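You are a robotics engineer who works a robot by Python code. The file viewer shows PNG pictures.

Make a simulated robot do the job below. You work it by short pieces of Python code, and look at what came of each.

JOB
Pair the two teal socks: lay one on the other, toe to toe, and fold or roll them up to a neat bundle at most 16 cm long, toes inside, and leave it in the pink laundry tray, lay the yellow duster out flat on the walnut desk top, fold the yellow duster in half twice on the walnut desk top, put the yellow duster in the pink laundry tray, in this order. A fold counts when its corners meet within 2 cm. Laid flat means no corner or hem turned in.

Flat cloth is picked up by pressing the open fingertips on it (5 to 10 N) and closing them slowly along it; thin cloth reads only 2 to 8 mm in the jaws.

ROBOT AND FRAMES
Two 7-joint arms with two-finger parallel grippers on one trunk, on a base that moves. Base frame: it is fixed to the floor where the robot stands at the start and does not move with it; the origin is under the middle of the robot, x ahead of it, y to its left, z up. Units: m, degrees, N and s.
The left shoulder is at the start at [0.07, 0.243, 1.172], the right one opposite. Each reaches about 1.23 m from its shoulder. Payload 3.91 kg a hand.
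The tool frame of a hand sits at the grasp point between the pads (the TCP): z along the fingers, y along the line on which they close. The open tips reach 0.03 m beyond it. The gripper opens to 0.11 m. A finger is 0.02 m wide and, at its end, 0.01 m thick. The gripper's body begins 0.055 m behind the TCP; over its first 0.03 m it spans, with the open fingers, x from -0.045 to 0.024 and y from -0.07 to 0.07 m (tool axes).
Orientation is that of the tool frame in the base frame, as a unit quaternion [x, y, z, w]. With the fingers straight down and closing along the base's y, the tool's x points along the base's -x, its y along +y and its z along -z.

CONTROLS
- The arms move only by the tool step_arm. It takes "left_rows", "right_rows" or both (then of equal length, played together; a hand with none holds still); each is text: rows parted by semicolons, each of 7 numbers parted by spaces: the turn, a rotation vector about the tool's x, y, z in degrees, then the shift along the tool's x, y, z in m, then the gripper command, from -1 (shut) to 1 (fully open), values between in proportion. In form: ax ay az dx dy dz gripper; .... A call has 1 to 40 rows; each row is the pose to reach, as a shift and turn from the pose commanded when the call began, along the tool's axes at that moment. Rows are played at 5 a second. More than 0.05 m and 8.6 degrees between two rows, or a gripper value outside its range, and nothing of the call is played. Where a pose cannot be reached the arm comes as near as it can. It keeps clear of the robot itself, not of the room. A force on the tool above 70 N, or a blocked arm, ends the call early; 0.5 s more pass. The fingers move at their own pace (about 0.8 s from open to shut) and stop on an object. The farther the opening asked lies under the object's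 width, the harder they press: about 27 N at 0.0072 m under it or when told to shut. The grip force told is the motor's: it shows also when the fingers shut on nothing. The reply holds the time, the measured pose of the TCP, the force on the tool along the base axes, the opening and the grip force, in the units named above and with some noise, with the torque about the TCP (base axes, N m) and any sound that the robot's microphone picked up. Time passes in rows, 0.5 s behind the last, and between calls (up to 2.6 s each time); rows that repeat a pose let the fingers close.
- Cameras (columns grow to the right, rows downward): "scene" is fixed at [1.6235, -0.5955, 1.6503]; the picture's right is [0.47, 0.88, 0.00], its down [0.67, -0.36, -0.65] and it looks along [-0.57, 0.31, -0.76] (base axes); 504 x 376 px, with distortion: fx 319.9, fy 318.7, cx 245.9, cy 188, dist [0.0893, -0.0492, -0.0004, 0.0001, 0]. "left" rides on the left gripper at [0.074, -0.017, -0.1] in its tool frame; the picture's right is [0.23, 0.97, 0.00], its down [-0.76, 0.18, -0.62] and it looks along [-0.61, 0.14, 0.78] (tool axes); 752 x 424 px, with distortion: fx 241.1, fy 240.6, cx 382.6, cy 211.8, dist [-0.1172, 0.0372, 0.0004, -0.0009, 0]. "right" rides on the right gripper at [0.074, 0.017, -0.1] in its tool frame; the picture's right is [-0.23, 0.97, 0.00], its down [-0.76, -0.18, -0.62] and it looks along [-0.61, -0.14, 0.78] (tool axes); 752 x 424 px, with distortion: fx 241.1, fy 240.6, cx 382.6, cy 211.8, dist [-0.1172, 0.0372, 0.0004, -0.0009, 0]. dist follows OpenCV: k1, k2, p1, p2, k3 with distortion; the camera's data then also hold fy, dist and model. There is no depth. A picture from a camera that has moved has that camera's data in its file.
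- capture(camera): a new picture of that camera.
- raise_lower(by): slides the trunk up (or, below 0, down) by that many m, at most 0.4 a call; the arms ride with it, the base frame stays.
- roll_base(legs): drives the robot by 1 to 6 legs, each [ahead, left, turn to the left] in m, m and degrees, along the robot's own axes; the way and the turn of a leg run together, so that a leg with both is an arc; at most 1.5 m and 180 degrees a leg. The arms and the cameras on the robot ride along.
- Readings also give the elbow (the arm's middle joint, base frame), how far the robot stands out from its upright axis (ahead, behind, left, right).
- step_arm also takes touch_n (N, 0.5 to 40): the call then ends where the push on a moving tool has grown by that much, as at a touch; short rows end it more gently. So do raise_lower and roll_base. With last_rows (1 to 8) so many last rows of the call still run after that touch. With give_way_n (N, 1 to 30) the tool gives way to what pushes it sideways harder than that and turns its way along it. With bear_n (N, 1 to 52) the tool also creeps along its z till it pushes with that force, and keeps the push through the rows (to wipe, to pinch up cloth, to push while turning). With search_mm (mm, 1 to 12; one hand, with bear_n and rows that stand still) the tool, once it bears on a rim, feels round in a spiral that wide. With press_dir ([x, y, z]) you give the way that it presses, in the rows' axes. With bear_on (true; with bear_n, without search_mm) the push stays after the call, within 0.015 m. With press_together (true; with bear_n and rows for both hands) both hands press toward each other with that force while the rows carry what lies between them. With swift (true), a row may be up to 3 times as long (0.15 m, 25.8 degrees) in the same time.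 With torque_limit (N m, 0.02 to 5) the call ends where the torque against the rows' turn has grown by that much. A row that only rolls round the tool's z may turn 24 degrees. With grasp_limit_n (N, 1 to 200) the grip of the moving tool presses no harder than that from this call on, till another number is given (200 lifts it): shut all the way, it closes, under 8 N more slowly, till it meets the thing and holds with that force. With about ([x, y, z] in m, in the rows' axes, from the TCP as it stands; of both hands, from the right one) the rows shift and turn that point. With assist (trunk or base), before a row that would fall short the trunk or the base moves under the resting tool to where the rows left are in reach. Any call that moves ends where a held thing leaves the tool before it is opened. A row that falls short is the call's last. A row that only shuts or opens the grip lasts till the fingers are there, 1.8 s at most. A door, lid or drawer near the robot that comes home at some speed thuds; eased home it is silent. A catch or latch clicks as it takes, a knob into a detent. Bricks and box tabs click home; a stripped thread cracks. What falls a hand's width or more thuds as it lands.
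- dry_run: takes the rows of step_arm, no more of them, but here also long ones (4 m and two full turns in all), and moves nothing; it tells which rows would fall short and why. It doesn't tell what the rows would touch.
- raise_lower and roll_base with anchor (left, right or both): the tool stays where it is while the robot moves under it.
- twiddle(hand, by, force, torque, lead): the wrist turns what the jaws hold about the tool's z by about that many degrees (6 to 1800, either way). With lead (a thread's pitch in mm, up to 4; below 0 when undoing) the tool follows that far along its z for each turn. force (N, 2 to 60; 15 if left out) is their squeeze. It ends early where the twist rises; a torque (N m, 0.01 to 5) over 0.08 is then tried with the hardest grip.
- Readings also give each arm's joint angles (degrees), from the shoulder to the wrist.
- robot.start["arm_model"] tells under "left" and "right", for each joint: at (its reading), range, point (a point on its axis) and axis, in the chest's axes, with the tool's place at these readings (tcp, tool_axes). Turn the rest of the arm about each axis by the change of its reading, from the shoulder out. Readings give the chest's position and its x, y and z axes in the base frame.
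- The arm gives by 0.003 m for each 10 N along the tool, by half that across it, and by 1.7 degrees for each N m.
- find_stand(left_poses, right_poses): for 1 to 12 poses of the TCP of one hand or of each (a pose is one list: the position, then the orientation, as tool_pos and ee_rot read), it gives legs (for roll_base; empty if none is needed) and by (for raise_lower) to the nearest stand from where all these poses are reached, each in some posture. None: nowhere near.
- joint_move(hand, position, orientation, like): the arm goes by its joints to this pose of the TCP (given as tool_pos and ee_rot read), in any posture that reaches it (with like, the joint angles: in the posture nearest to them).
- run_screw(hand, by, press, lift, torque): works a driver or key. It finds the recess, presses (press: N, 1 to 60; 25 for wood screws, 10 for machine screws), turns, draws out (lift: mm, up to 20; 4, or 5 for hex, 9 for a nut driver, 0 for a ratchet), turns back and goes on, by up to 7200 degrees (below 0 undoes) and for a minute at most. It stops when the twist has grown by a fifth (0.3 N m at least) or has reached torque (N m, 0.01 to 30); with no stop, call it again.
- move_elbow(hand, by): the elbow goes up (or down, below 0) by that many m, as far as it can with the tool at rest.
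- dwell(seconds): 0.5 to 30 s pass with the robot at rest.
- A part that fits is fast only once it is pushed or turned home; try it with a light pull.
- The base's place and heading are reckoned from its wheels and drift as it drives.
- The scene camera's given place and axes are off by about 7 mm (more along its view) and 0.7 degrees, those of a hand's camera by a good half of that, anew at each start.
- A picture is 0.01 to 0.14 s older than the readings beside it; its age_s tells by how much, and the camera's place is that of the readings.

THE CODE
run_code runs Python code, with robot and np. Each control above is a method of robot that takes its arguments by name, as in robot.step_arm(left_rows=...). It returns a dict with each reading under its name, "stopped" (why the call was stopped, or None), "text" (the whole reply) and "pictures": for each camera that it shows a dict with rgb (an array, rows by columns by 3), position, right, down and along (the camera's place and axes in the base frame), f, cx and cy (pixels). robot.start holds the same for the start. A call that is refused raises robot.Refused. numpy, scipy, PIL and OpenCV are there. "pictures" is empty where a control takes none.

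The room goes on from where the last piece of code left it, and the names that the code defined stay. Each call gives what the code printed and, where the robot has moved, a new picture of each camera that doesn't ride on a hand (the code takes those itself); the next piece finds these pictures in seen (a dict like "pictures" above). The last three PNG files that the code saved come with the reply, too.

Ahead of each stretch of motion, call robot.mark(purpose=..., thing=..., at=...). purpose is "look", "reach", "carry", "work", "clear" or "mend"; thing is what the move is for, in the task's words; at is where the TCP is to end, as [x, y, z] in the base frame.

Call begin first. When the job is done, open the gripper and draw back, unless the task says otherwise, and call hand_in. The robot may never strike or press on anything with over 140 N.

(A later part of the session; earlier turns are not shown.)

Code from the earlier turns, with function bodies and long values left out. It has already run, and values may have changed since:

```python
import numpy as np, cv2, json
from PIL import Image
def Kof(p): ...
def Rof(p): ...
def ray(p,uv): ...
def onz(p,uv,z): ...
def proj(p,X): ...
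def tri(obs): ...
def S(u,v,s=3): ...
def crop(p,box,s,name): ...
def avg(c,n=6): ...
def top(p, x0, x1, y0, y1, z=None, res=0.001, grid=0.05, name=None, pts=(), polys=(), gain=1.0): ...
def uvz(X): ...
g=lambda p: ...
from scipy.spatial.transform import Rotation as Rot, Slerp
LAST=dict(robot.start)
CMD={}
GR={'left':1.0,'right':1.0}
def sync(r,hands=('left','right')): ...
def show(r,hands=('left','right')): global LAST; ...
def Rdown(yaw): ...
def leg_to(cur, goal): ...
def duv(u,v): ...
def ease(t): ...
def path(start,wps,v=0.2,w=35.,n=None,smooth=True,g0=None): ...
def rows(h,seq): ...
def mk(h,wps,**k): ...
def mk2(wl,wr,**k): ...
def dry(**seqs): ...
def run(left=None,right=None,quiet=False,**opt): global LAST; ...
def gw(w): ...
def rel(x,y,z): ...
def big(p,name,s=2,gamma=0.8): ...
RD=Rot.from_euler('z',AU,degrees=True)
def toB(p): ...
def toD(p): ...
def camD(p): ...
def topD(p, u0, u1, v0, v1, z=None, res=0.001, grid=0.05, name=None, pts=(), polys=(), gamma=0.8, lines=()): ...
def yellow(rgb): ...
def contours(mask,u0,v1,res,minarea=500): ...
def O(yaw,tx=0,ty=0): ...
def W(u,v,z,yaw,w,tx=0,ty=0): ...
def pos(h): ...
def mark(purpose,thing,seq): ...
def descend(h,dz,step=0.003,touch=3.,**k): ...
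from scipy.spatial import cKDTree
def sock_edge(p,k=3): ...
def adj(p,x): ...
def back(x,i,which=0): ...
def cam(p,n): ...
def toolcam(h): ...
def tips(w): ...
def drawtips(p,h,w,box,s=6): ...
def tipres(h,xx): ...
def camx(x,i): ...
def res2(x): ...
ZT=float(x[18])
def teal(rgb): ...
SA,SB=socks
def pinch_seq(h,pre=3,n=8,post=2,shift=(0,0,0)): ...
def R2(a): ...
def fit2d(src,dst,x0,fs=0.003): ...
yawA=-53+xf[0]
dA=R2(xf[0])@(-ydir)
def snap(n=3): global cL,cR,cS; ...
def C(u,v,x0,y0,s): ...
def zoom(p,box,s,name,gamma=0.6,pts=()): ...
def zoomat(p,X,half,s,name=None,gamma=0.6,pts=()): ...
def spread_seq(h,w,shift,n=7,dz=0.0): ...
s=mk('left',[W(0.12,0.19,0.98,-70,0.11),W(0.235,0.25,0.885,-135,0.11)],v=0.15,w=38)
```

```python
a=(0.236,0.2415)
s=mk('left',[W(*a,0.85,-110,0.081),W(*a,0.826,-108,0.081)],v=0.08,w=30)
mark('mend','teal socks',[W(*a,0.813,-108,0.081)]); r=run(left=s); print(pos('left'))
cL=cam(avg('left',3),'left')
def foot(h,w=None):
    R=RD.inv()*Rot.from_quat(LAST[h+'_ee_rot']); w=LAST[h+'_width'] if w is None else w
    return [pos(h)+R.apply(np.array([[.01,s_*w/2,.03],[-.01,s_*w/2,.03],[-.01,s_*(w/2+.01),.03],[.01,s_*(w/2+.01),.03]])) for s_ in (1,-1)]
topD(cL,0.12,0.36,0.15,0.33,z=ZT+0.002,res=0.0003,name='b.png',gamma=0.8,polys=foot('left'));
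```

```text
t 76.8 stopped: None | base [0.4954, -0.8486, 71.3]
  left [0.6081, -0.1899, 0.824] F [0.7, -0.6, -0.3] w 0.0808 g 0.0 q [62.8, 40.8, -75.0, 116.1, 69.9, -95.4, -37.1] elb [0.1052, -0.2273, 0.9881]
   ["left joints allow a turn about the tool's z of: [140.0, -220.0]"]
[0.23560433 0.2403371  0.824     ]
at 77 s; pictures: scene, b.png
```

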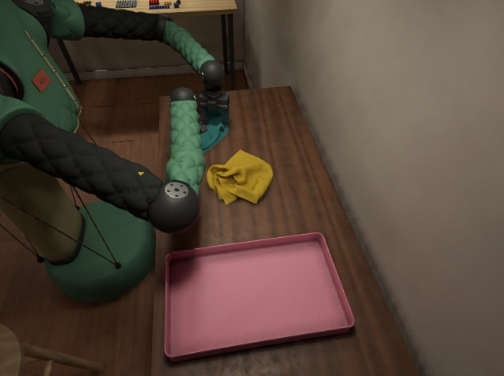

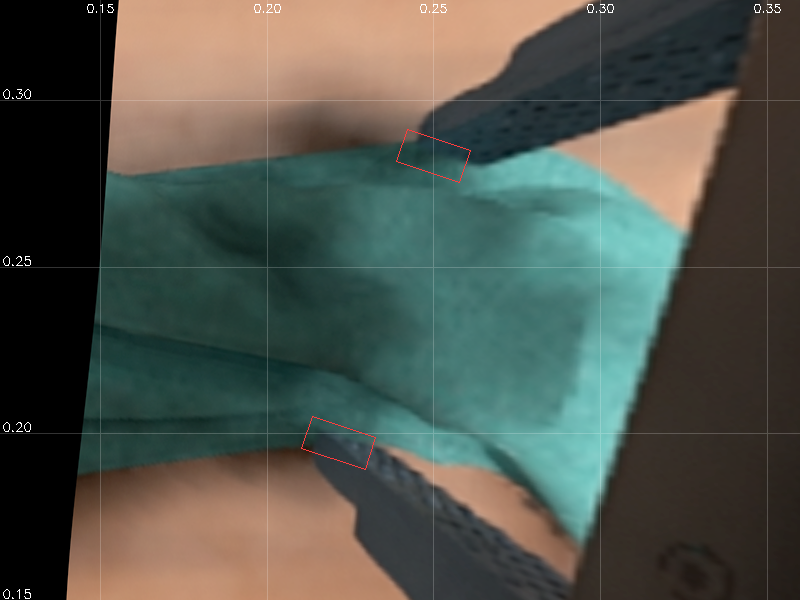

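```python
p,R=CMD['left']; 
s=[(p+RD.apply([0,0.001,-0.002*(i+1)]),R,GR['left']) for i in range(8)]
r=run(left=s,touch_n=3.); print(pos('left'))
p,R=CMD['left']; r=run(left=[(p,R,GR['left'])]*2,bear_n=9,bear_on=True); print(pos('left'))
d=np.array([np.cos(np.radians(-30)),np.sin(np.radians(-30)),0])
p,R=CMD['right']; s=path((p,R),[(p+RD.apply(d*0.03),R,GR['right'])],g0=GR['right'],n=8)
mark('mend','teal socks',s); r=run(right=s,bear_n=1.5); show(r); print(pos('right'))
snap(4); topD(cR,0.1,0.5,0.03,0.33,res=0.0004,name='b.png',gamma=0.6,polys=[SA]); big(cR,'a.png',gamma=0.6);  topD(cL,0.1,0.5,0.03,0.33,res=0.0004,name='c.png',gamma=0.9,polys=[SA]);
```

```text
t 79.1 stopped: stopped in row 8 (left hand): the force on the tool changed by as much as was asked; the commanded pose now lies on the row's line, as far along as the tool got | base [0.4954, -0.8486, 71.3]
  left [0.608, -0.1881, 0.8122] F [1.0, -0.5, 1.0] w 0.0808 g 0.0 q [62.1, 40.8, -75.4, 115.4, 69.0, -94.6, -37.6] elb [0.1053, -0.2326, 0.9793]
   ["left joints allow a turn about the tool's z of: [140.0, -220.0]", "stopped in row 8 (left hand): the force on the tool changed by as much as was asked; the commanded pose now lies on the row's line, as far along as the tool got"]
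[0.23491869 0.2420044  0.8122    ]
t 79.7 stopped: None | base [0.4954, -0.8486, 71.3]
  left [0.608, -0.1881, 0.8119] F [2.1, -0.6, 9.1] w 0.0808 g 0.1 q [62.0, 40.8, -75.5, 115.3, 68.9, -94.5, -37.7] elb [0.1053, -0.2326, 0.9793]
   ["left joints allow a turn about the tool's z of: [140.0, -220.0]"]
[0.23491869 0.2420044  0.8119    ]
t 81.8 stopped: None | base [0.4954, -0.8486, 71.3]
  right [0.7282, -0.3615, 0.8153] F [-0.3, 0.1, 0.4] w 0.0557 g 0.6 q [77.4, 39.5, -97.8, 128.9, -108.2, 83.7, 127.3] elb [1.1869, -0.5549, 1.0739]
   ["right joints allow a turn about the tool's z of: [50.0, -300.0]"]
t 81.8 stopped: None | base [0.4954, -0.8486, 71.3]
  left [0.6081, -0.1881, 0.8119] F [0.2, -1.2, 8.8] w 0.0808 g 0.1 q [62.0, 40.7, -75.4, 115.3, 68.9, -94.5, -37.7] elb [0.1053, -0.2326, 0.9793]
  right [0.7282, -0.3615, 0.8153] F [-0.3, 0.1, 0.4] w 0.0557 g 0.6 q [77.4, 39.5, -97.8, 128.9, -108.2, 83.7, 127.3] elb [1.1869, -0.5549, 1.0739]
   ["right joints allow a turn about the tool's z of: [50.0, -300.0]"]
[0.40540173 0.11770182 0.8153    ]
at 82 s; pictures: scene, b.png, a.png, c.png
```

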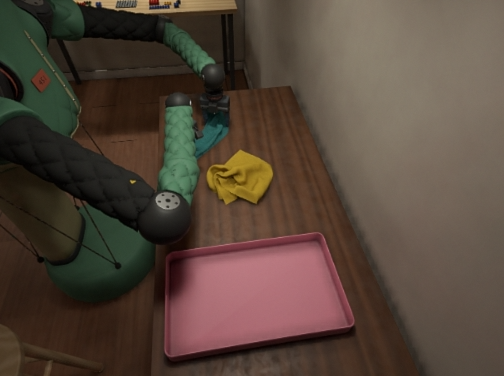

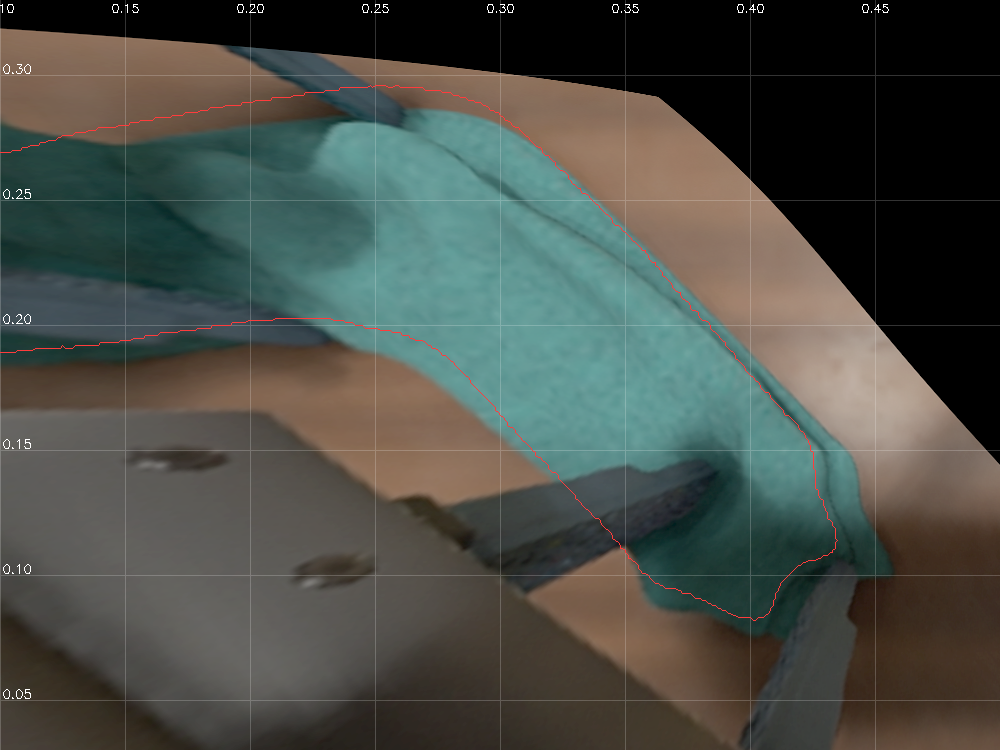

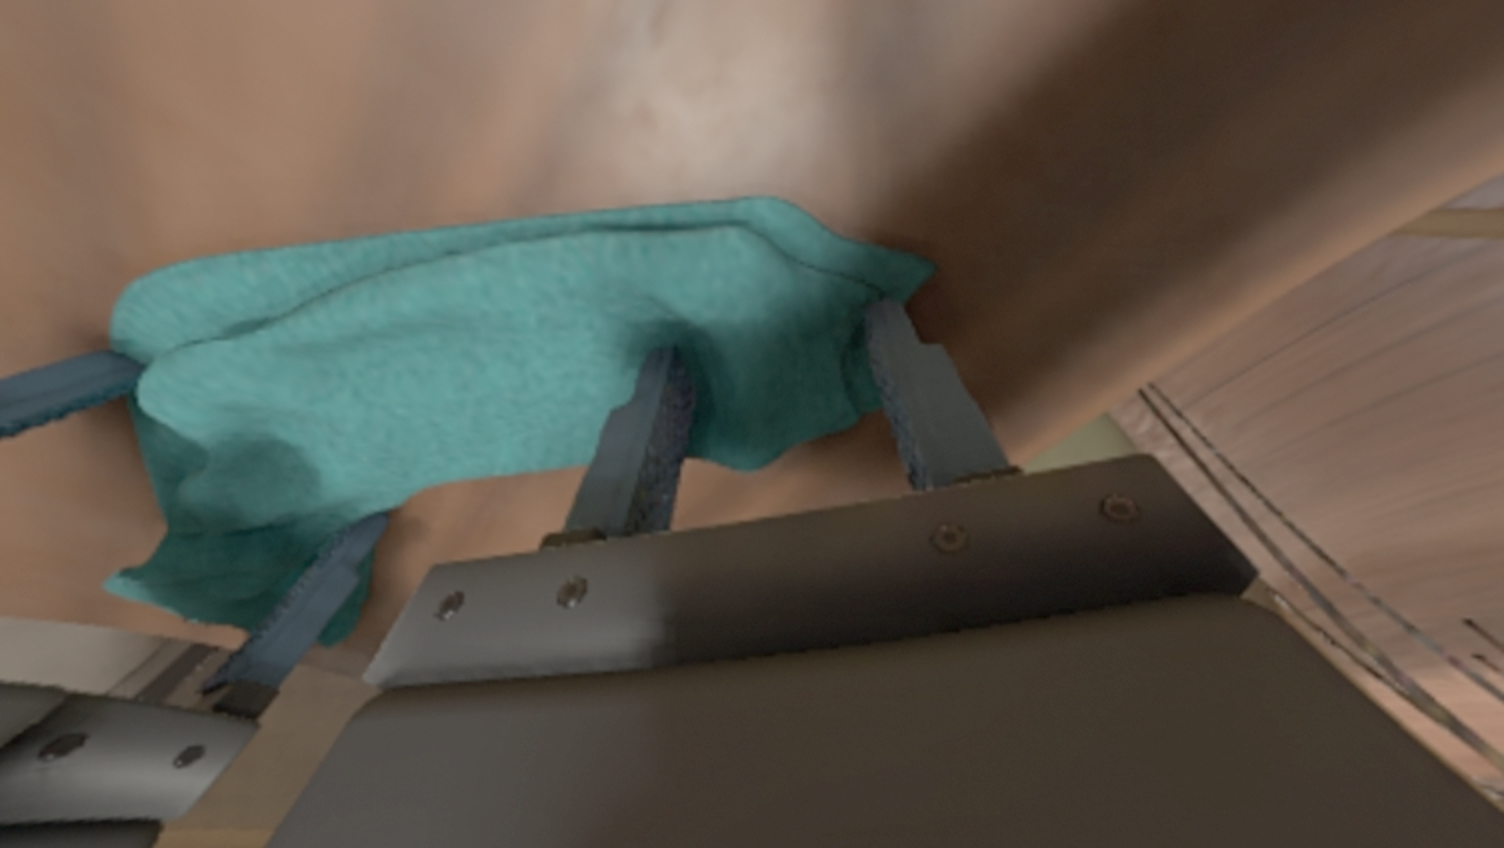

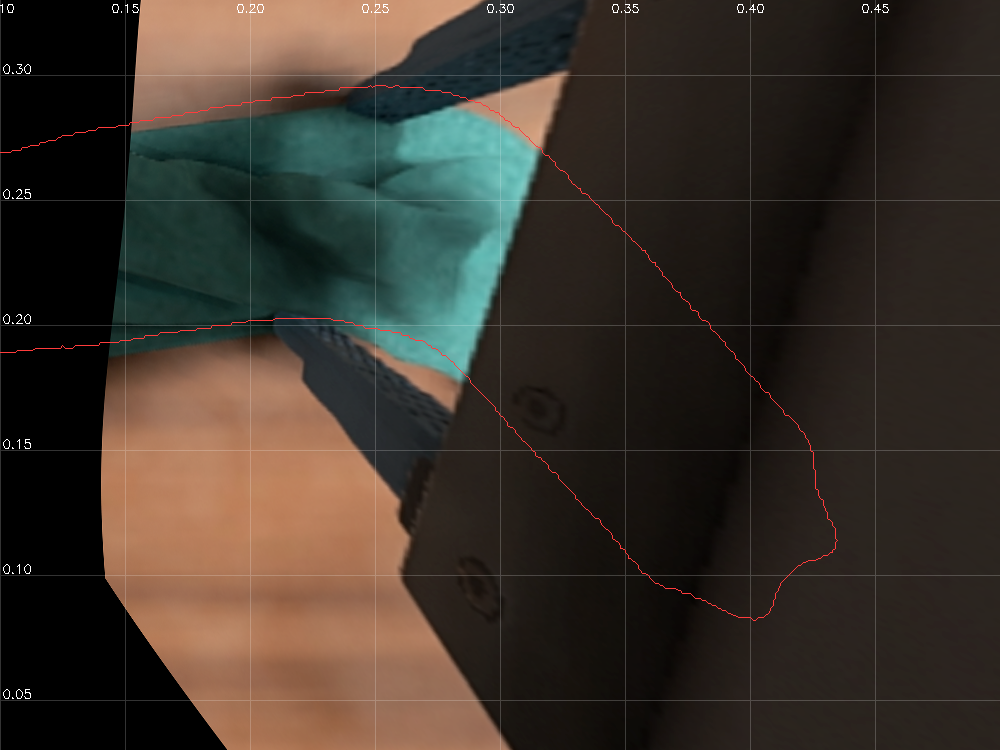

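```python
pl=pos('left'); pr=pos('right')
sl=mk('left',[W(pl[0],pl[1],0.86,-108,0.081),W(0.12,0.235,0.92,-135,0.065),W(-0.01,0.225,0.95,-171,0.05)],v=0.15,w=38)
sr=mk('right',[W(pr[0],pr[1],0.828,yawA,0.055),W(0.396,0.123,0.830,-225,0.046),W(0.396,0.123,0.823,-225,0.046)],v=0.03,w=20,n=len(sl))
mark('reach','teal socks',[W(0.396,0.123,0.815,-225,0.046)]); r=run(left=sl,right=sr); print(pos('left'),pos('right'))
snap(4); topD(cR,0.03,0.5,0.03,0.33,res=0.0004,z=ZT+0.003,name='b.png',gamma=0.6,polys=foot('right')); big(cL,'a.png',gamma=0.9)
```

```text
t 85.4 stopped: None | base [0.4953, -0.8486, 71.3]
  left [0.3704, -0.1236, 0.9472] F [0.2, -0.7, 0.0] w 0.0495 g 0.0 q [68.8, 66.5, -68.7, 121.2, 83.4, -95.4, -118.3] elb [-0.0901, -0.3254, 1.1014]
  right [0.7199, -0.3517, 0.8226] F [-0.6, 0.0, 0.7] w 0.0454 g 0.0 q [76.9, 38.4, -96.1, 128.0, -107.2, 85.2, 136.1] elb [1.1806, -0.5472, 1.0707]
   ["left joints allow a turn about the tool's z of: [50.0, -290.0]", "right joints allow a turn about the tool's z of: [40.0, -310.0]"]
[-0.01068484  0.22488957  0.9472    ] [0.39434348 0.12423214 0.8226    ]
at 85 s; pictures: scene, b.png, a.png
```

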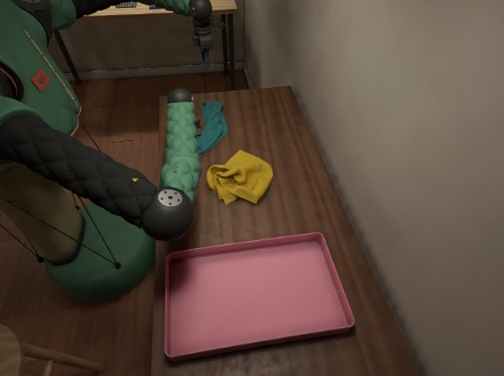

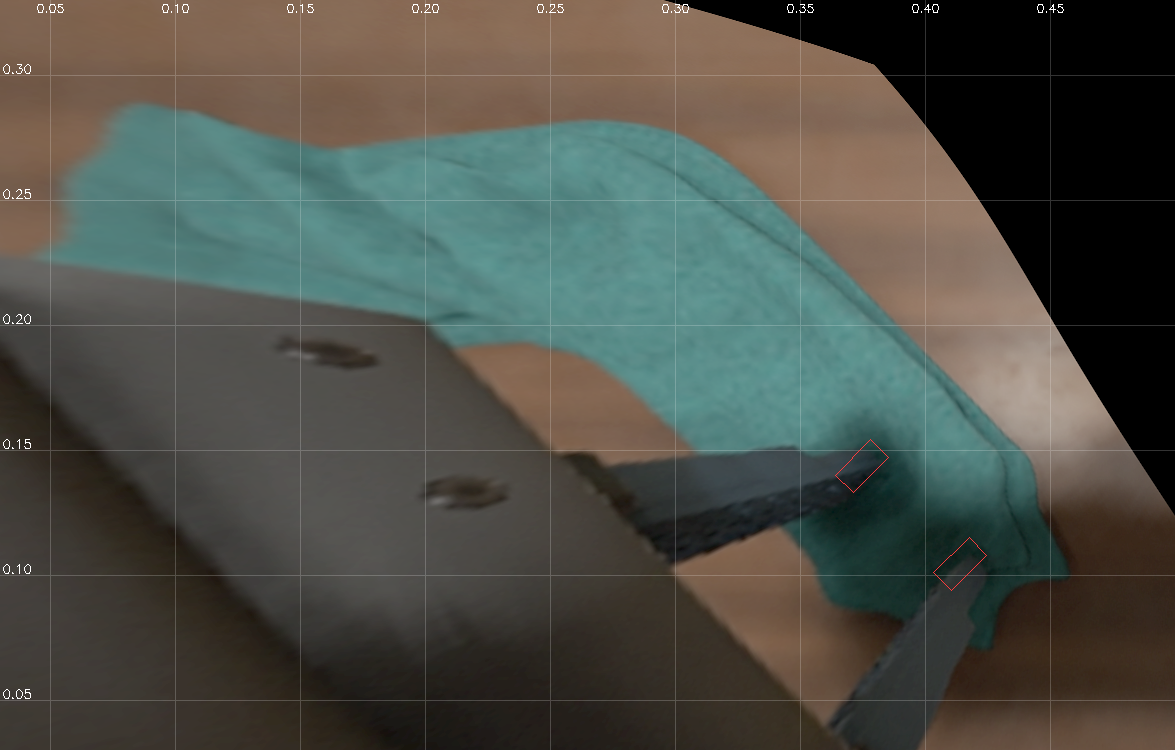

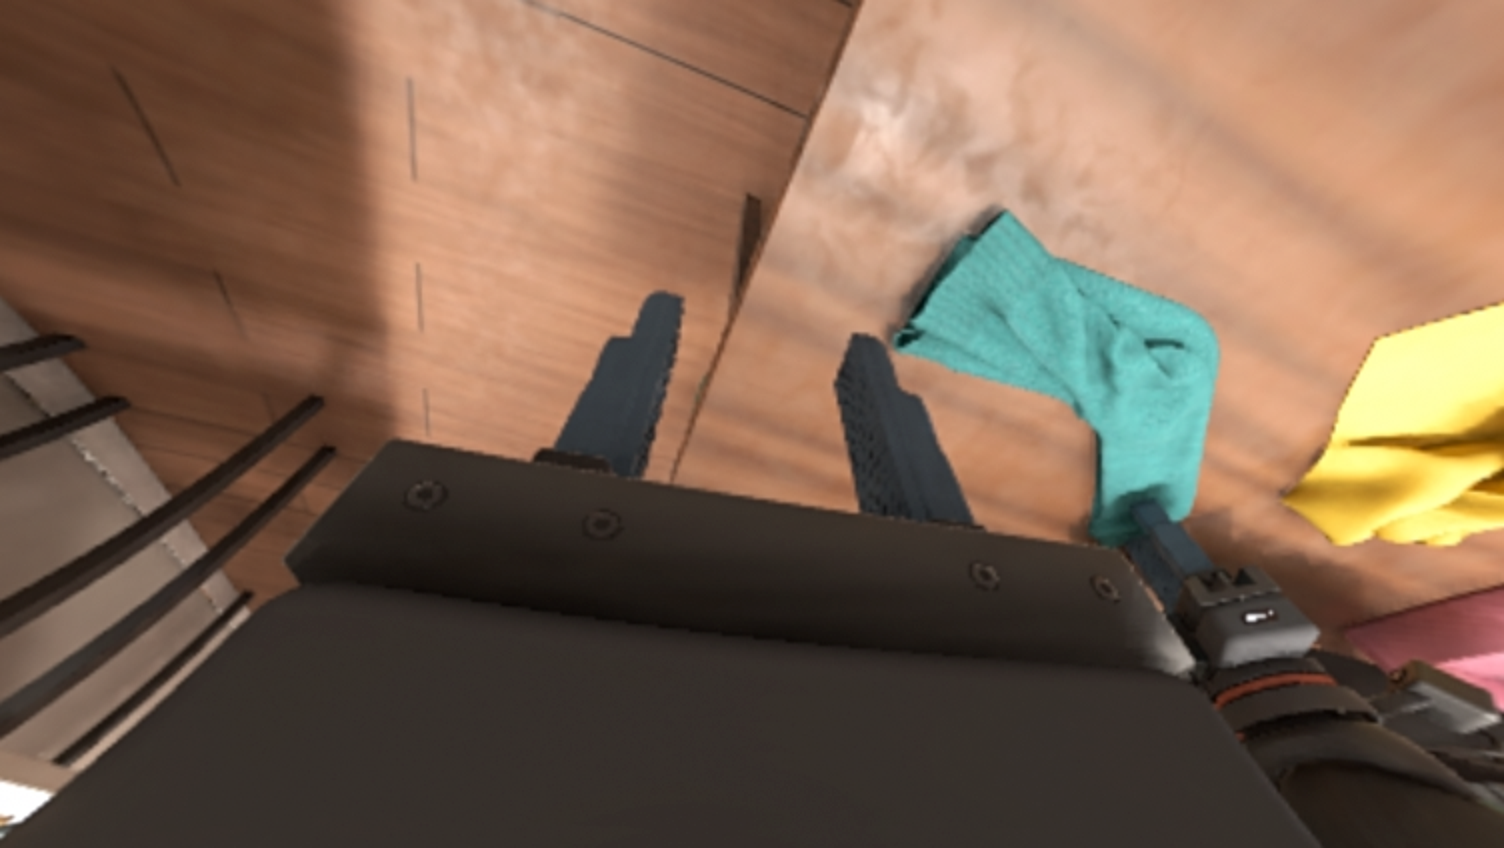

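```python
topD(cL,0.03,0.5,0.03,0.33,res=0.0004,z=ZT+0.003,name='c.png',gamma=0.9)
s=pinch_seq('right',pre=3,n=7); mark('work','teal socks',[W(0.396,0.123,0.815,-225,0)])
r=run(right=s,bear_n=7); print(pos('right'))
snap(3); big(cR,'a.png',gamma=0.6)
```

```text
t 94.2 stopped: None | base [0.4954, -0.8486, 71.3]
  right [0.7196, -0.3523, 0.8129] F [0.5, 0.1, 6.5] w 0.0073 g 5.2 q [76.0, 38.4, -96.2, 127.7, -108.4, 84.9, 136.0] elb [1.1803, -0.5511, 1.0624]
   ["right joints allow a turn about the tool's z of: [40.0, -310.0]"]
[0.39425719 0.1235669  0.8129    ]
at 94 s; pictures: scene, c.png, a.png
```

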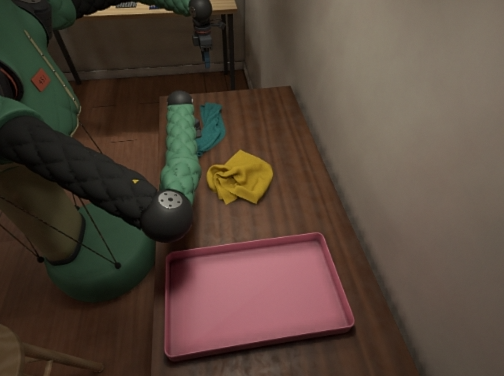

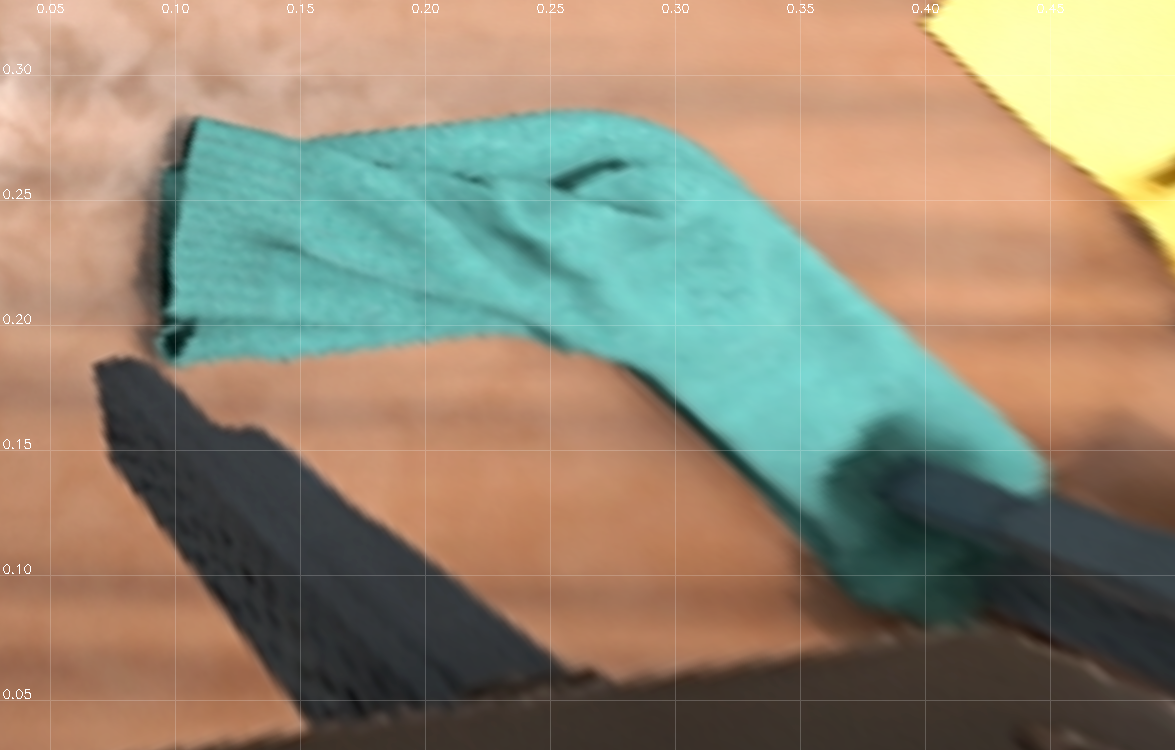

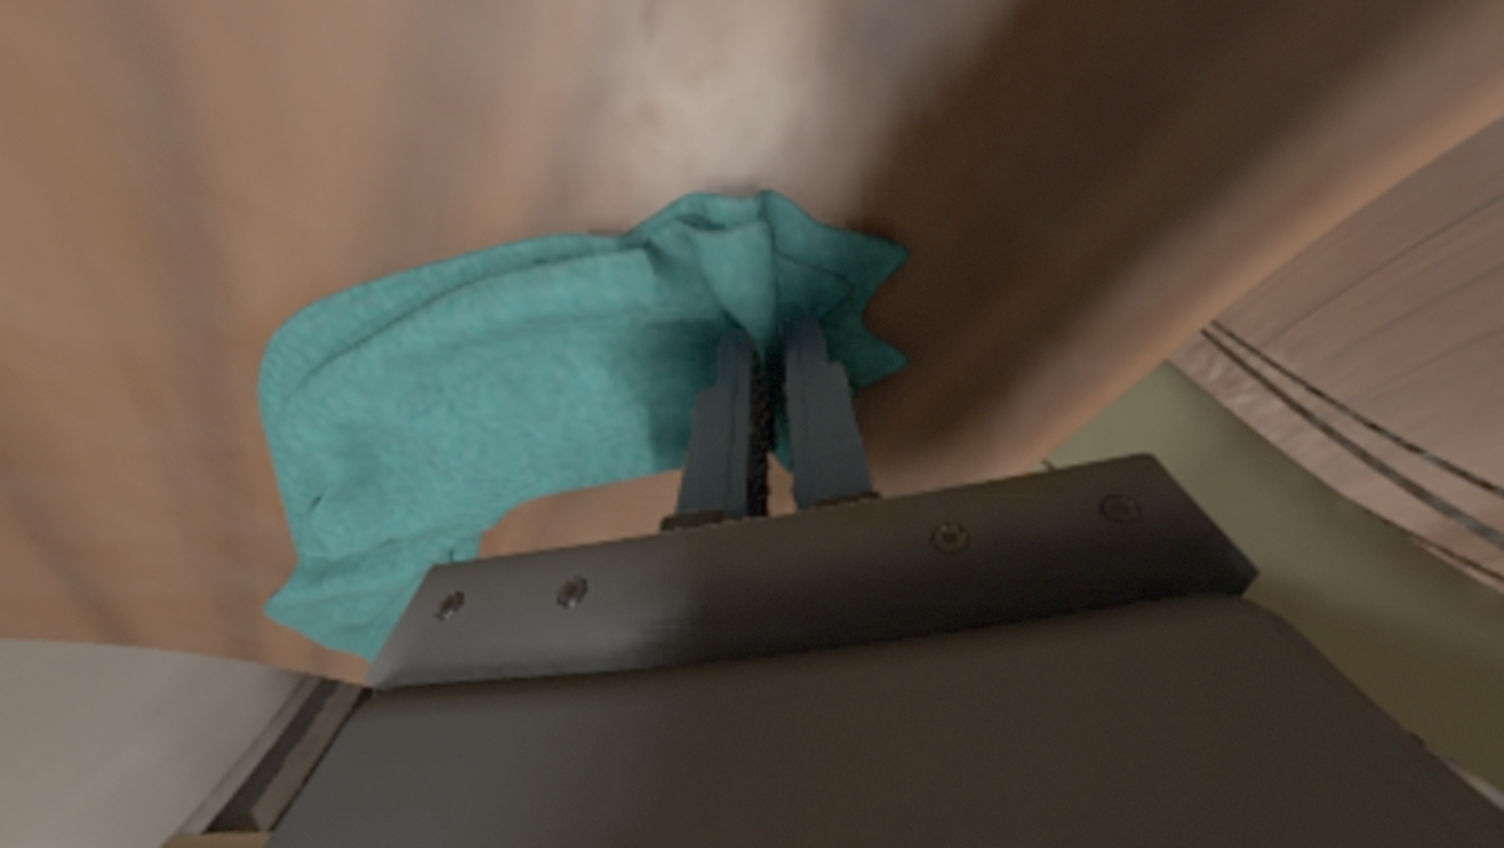

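```python
M=pos('right')[:2]; fd=np.array([np.cos(np.radians(134.5)),np.sin(np.radians(134.5))]); Z0=0.812
def F(x,h,w=0,yaw=-225,**k): return W(*(M+fd*x),Z0+h,yaw,w,**k)
s=mk('right',[F(0.004,0.018),F(0.018,0.042),F(0.05,0.058),F(0.072,0.044),F(0.075,0.018)],v=0.05)
mark('work','teal socks',s); r=run(right=s); print(pos('right'))
snap(3); big(cR,'a.png',gamma=0.6); zoomat(cL,[0.3,0.2,ZT],70,7,'b.png',gamma=0.9);
```

```text
t 97.8 stopped: None | base [0.4954, -0.8486, 71.3]
  right [0.688, -0.2833, 0.8277] F [-0.3, -1.0, 1.5] w 0.0071 g 4.8 q [77.5, 31.8, -94.3, 119.4, -105.0, 85.8, 133.9] elb [1.1382, -0.498, 1.0684]
   ["right joints allow a turn about the tool's z of: [40.0, -300.0]"]
[0.34174799 0.17836055 0.8277    ]
at 98 s; pictures: scene, a.png, b.png
```

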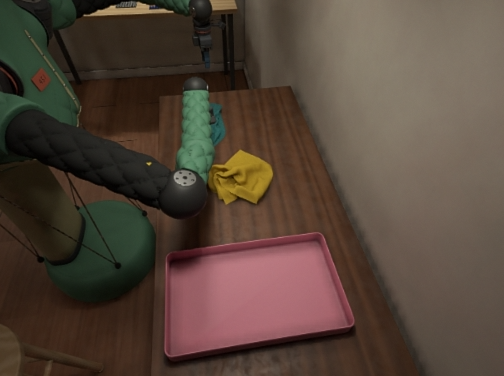

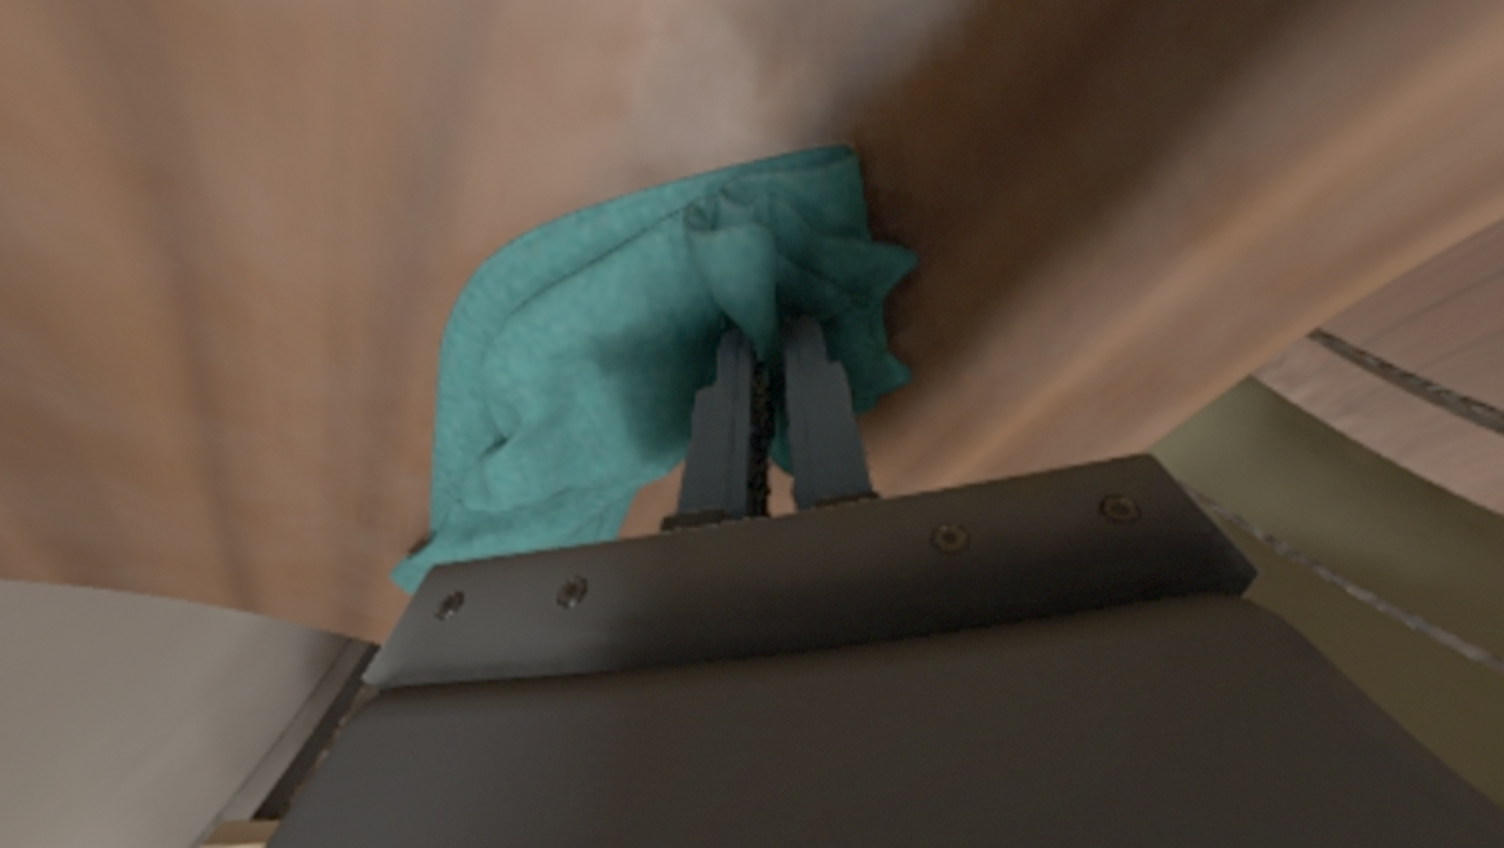

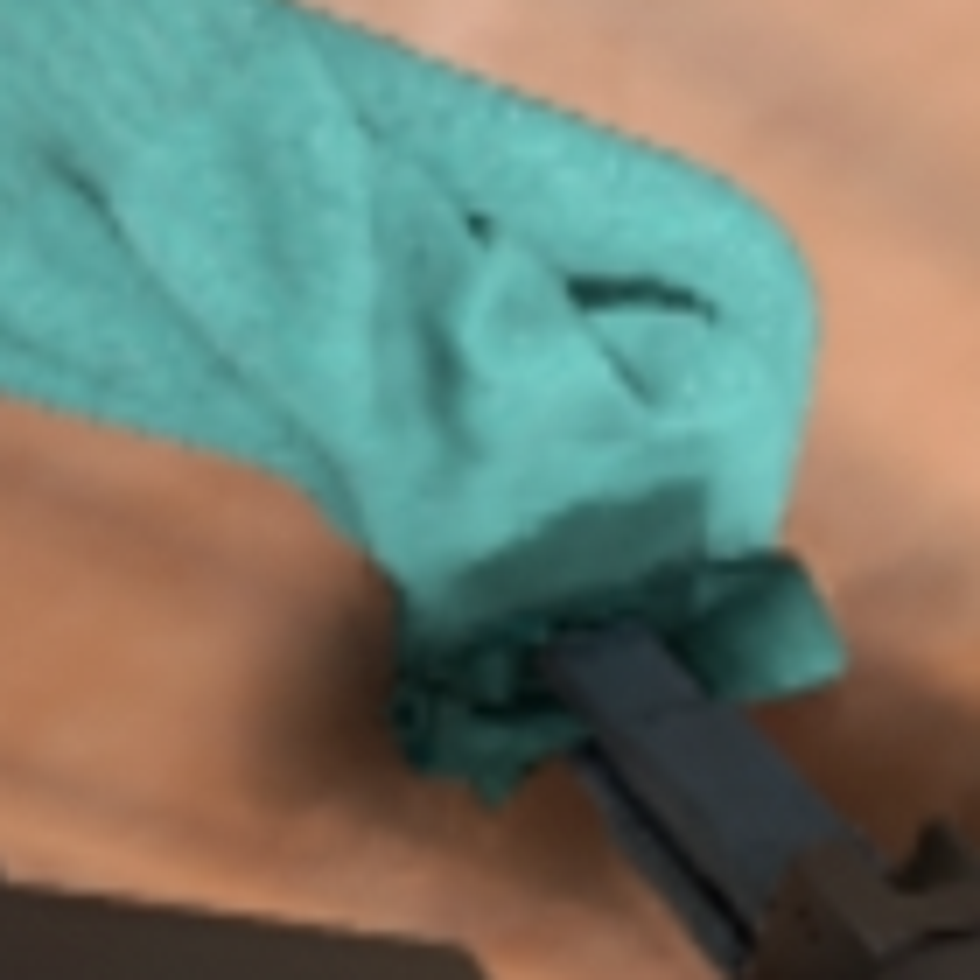

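```python
snap(4); topD(cL,0.05,0.45,0.08,0.33,res=0.0004,z=ZT+0.002,name='a.png',gamma=0.9,polys=foot('right')); topD(cR,0.05,0.45,0.08,0.33,res=0.0004,z=ZT+0.002,name='b.png',gamma=0.6,polys=foot('right'));
try:
    import shapely; print('shapely',shapely.__version__)
except Exception as e: print(e)
```

```text
No module named 'shapely'
at 98 s; pictures: a.png, b.png
```

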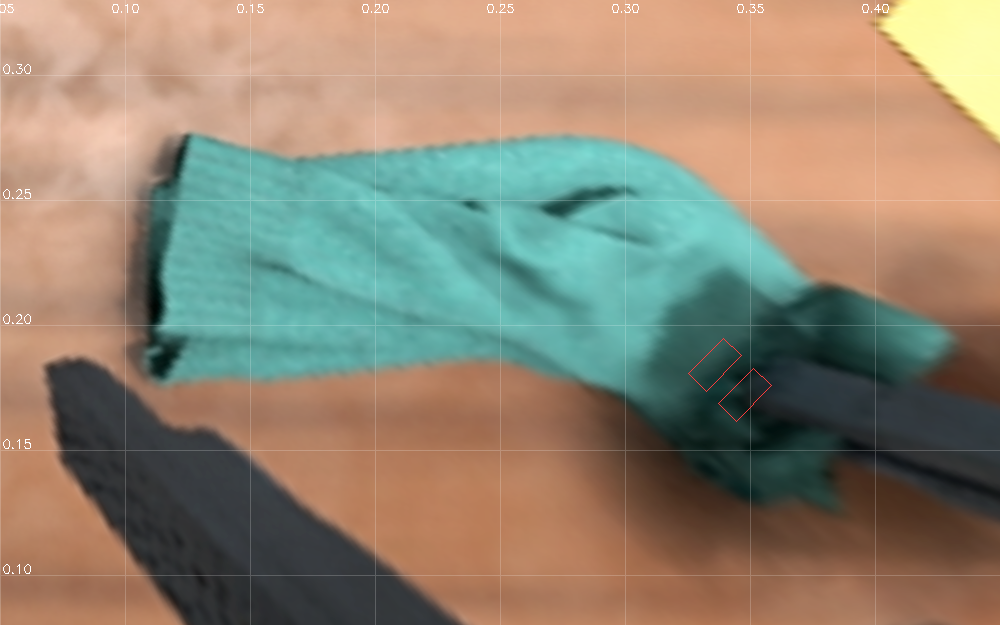

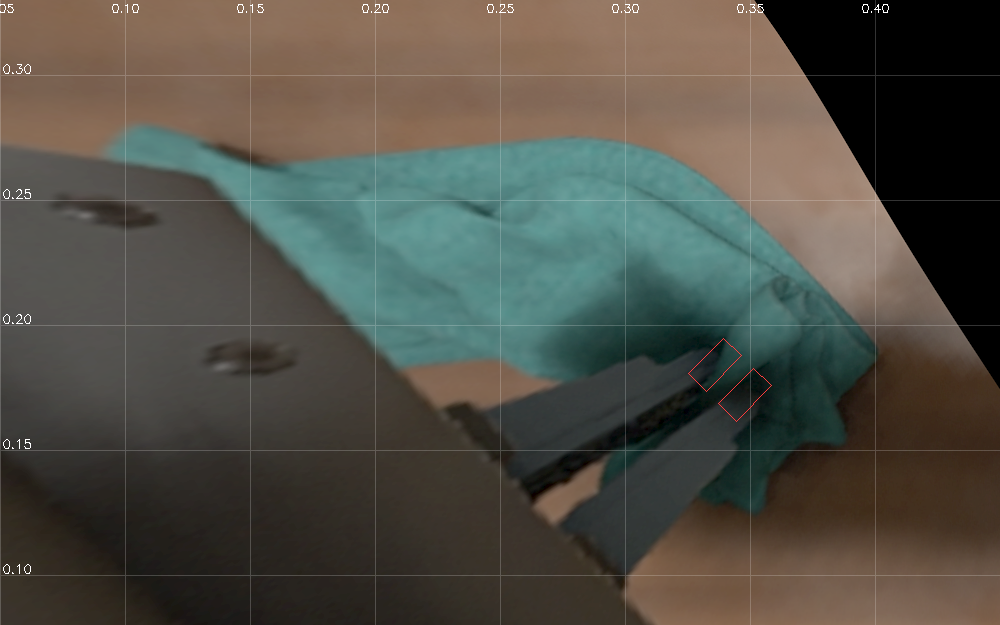

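```python
poly=np.array([(0.112,0.272),(0.165,0.266),(0.27,0.276),(0.31,0.27),(0.335,0.253),(0.40,0.19),(0.447,0.143),(0.463,0.093),(0.436,0.086),(0.43,0.063),(0.382,0.08),(0.305,0.165),(0.28,0.177),(0.25,0.186),(0.11,0.178)])
gx,gy=np.meshgrid(np.arange(0.1,0.48,0.003),np.arange(0.05,0.29,0.003)); Q=np.c_[gx.ravel(),gy.ravel()]
Q=Q[[cv2.pointPolygonTest(poly.astype(np.float32),(float(a),float(b)),False)>=0 for a,b in Q]]
Mm=np.array([0.392,0.126]); apex=Mm-fd*0.022
def refl(Q,p,n,loss,sel=None):
    d=(Q-p)@n; m=d>0
    if sel is not None: m&=sel
    out=Q.copy(); dd=d[m]; out[m]=Q[m]-np.outer(dd+np.maximum(dd-loss,0),n); return out,m
un=lambda a:np.array([np.cos(np.radians(a)),np.sin(np.radians(a))])
toe=(Q-apex)@(-fd)>0.02
def foldsim(x1,a1,u2,a2,Z):
    q=Q.copy()
    if Z: q,_=refl(q,apex,-fd,0.004)
    p1=Mm+fd*x1; q,m1=refl(q,p1,un(a1),0.012,Q[:,0]>0.25)
    p2=np.array([u2,0.226]); q,m2=refl(q,p2,un(a2),0.025)
    return q,m1,m2&~m1,p1,p2
best=[]
for x1 in np.arange(0.07,0.135,0.01):
  for a1 in range(-45,-5,5):
    for u2 in np.arange(0.20,0.27,0.01):
      for a2 in range(160,190,5):
        q,m1,m2,p1,p2=foldsim(x1,a1,u2,a2,True)
        h=cv2.convexHull(q.astype(np.float32))[:,0]; dia=np.max(np.linalg.norm(h[:,None]-h[None],axis=2)); rect=cv2.minAreaRect(h)[1]
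        cov=(cKDTree(q[m2]).query(q[toe])[0]<0.003).mean()*(cKDTree(q[~m1&~m2]).query(q[toe])[0]<0.003).mean()
        best.append((dia+0.3*np.sqrt(cv2.contourArea(h))+0.1*(1-cov),x1,a1,u2,a2,dia,rect,cov))
best.sort(key=lambda b:b[0])
for b in best[:8]: print(np.round(b[1:6],3),np.round(b[6],3),round(b[7],2))
def drawfold(args):
    ims=[]
    for Z in (True,False):
        q,m1,m2,p1,p2=foldsim(*args,Z); im=np.zeros((560,620,3),np.uint8); px=lambda a:(int((a[0]-0.15)*2500),int((0.32-a[1])*2500))
        for sel,c,rad in ((~m1&~m2,(70,70,70),5),(m1,(0,160,0),3),(toe,(255,0,0),3),(m2,(80,160,255),1)):
            for a in q[sel]: cv2.circle(im,px(a),rad,c,-1)
        ims.append(im)
    return np.hstack(ims)
Image.fromarray(drawfold(best[0][1:5])).save('a.png')
```

```text
[ 1.30e-01 -2.50e+01  2.20e-01  1.85e+02  1.24e-01] [0.103 0.11 ] 1.0
[ 1.30e-01 -2.50e+01  2.20e-01  1.80e+02  1.26e-01] [0.097 0.101] 1.0
[ 1.30e-01 -2.50e+01  2.20e-01  1.75e+02  1.30e-01] [0.108 0.096] 1.0
[ 1.30e-01 -2.50e+01  2.30e-01  1.80e+02  1.32e-01] [0.099 0.093] 1.0
[ 1.20e-01 -2.50e+01  2.20e-01  1.85e+02  1.30e-01] [0.11  0.115] 1.0
[ 1.30e-01 -2.50e+01  2.10e-01  1.85e+02  1.31e-01] [0.113 0.11 ] 0.99
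[ 1.30e-01 -2.50e+01  2.30e-01  1.85e+02  1.32e-01] [0.097 0.109] 1.0
[ 1.20e-01 -2.50e+01  2.30e-01  1.80e+02  1.33e-01] [0.101 0.099] 1.0
at 98 s; pictures: a.png
```

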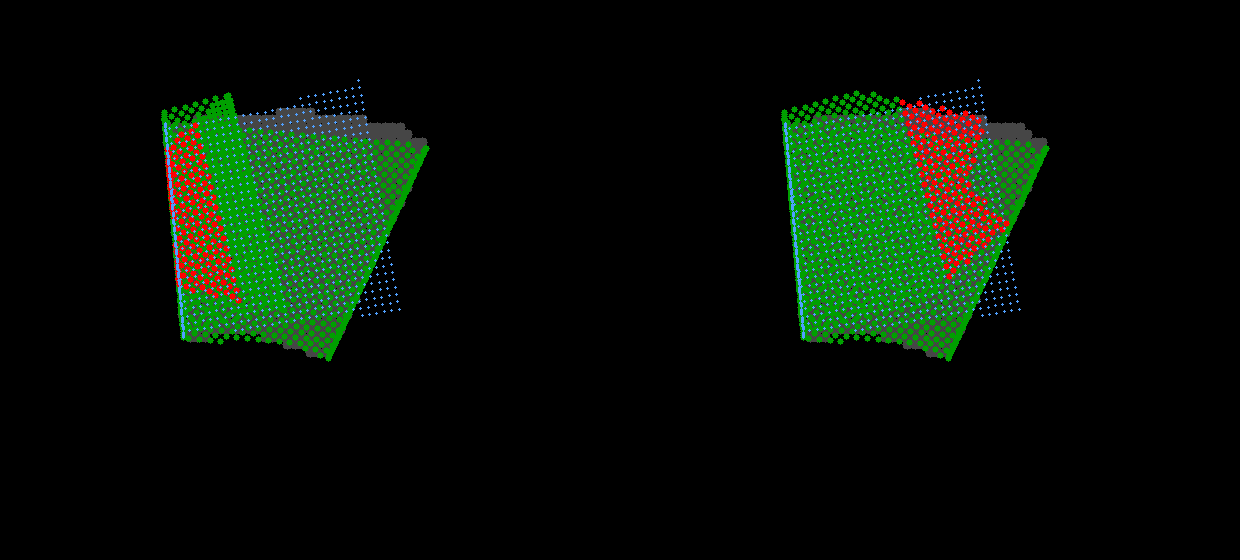

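```python
s=mk('right',[W(0.33,0.187,Z0+0.05,-220,0),W(0.282,0.205,Z0+0.073,-206,0),W(0.238,0.219,Z0+0.047,-196,0),W(0.226,0.222,Z0+0.02,-194,0)],v=0.06,w=25)
mark('work','teal socks',s); r=run(right=s); print(pos('right'))
snap(3); topD(cR,0.08,0.42,0.1,0.33,res=0.0004,z=ZT+0.004,name='a.png',gamma=0.6); zoomat(cL,[0.25,0.22,ZT],80,6,'b.png',gamma=0.9);
```

```text
t 101.6 stopped: None | base [0.4954, -0.8486, 71.3]
  right [0.5911, -0.2033, 0.8307] F [-0.7, 0.7, 0.4] w 0.007 g 4.2 q [79.5, 18.7, -94.7, 106.5, -102.1, 85.3, 103.6] elb [1.0461, -0.4181, 1.0755]
   ["right joints allow a turn about the tool's z of: [70.0, -270.0]"]
[0.22394845 0.22209702 0.8307    ]
at 102 s; pictures: scene, a.png, b.png
```

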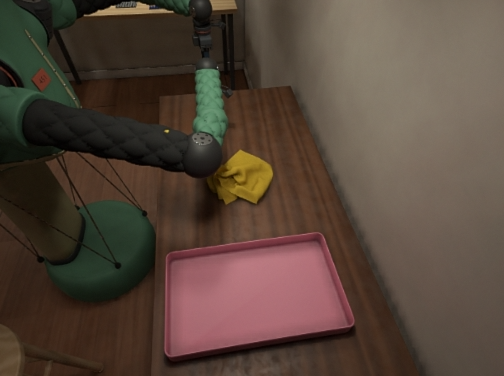

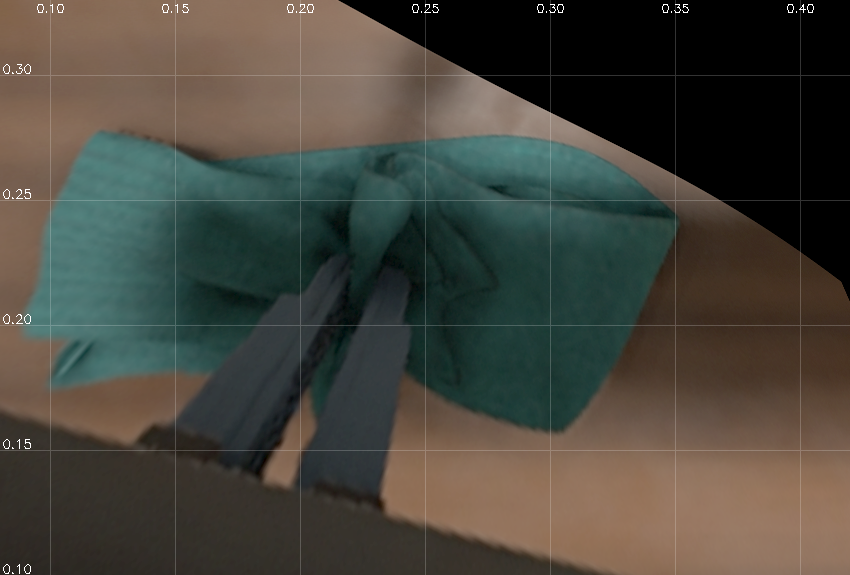

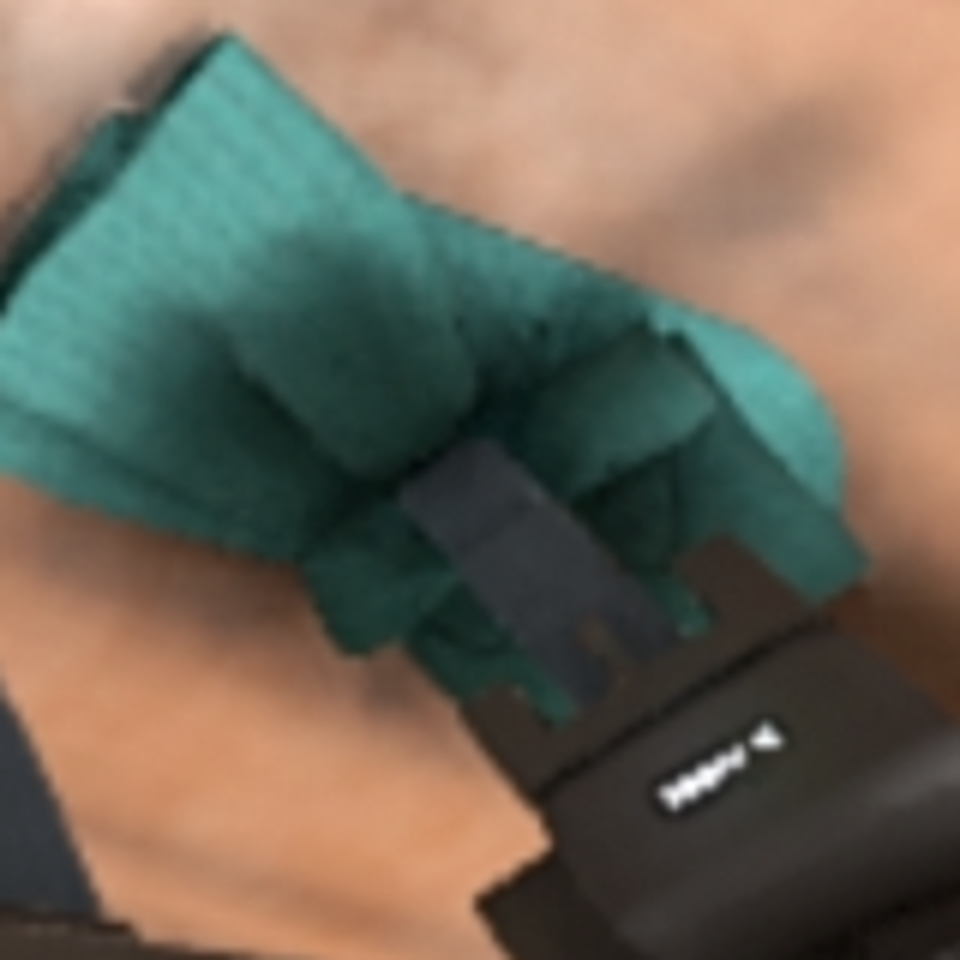

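```python
s=mk('right',[W(0.214,0.229,Z0+0.019,-194,0)],v=0.04,n=3)
s+=path(s[-1][:2],[W(0.212,0.2295,Z0+0.02,-194,0.055)],g0=-1,n=4)
s+=path(s[-1][:2],[W(0.212,0.2295,Z0+0.06,-192,0.07),W(0.27,0.22,Z0+0.12,-185,0.08)],g0=s[-1][2],v=0.1)
mark('clear','teal socks',s); r=run(right=s); print(pos('right'))
```

```text
t 105.6 stopped: None | base [0.4953, -0.8486, 71.3]
  right [0.6351, -0.2198, 0.9289] F [0.5, 0.2, 0.9] w 0.0794 g 0.1 q [85.0, 23.9, -90.3, 112.2, -95.5, 89.5, 93.9] elb [1.0879, -0.4393, 1.1366]
   ["right joints allow a turn about the tool's z of: [80.0, -260.0]"]
[0.2709268  0.22096359 0.9289    ]
at 106 s; pictures: scene
```

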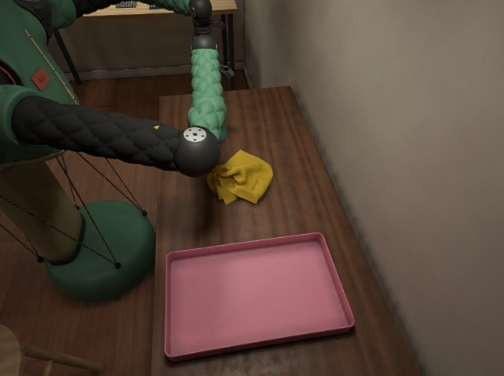

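```python
snap(4); topD(cR,0.08,0.42,0.1,0.33,res=0.0004,z=ZT+0.004,name='a.png',gamma=0.6); zoomat(cL,[0.22,0.22,ZT],90,6,'b.png',gamma=0.9);
```

```text
at 106 s; pictures: a.png, b.png
```

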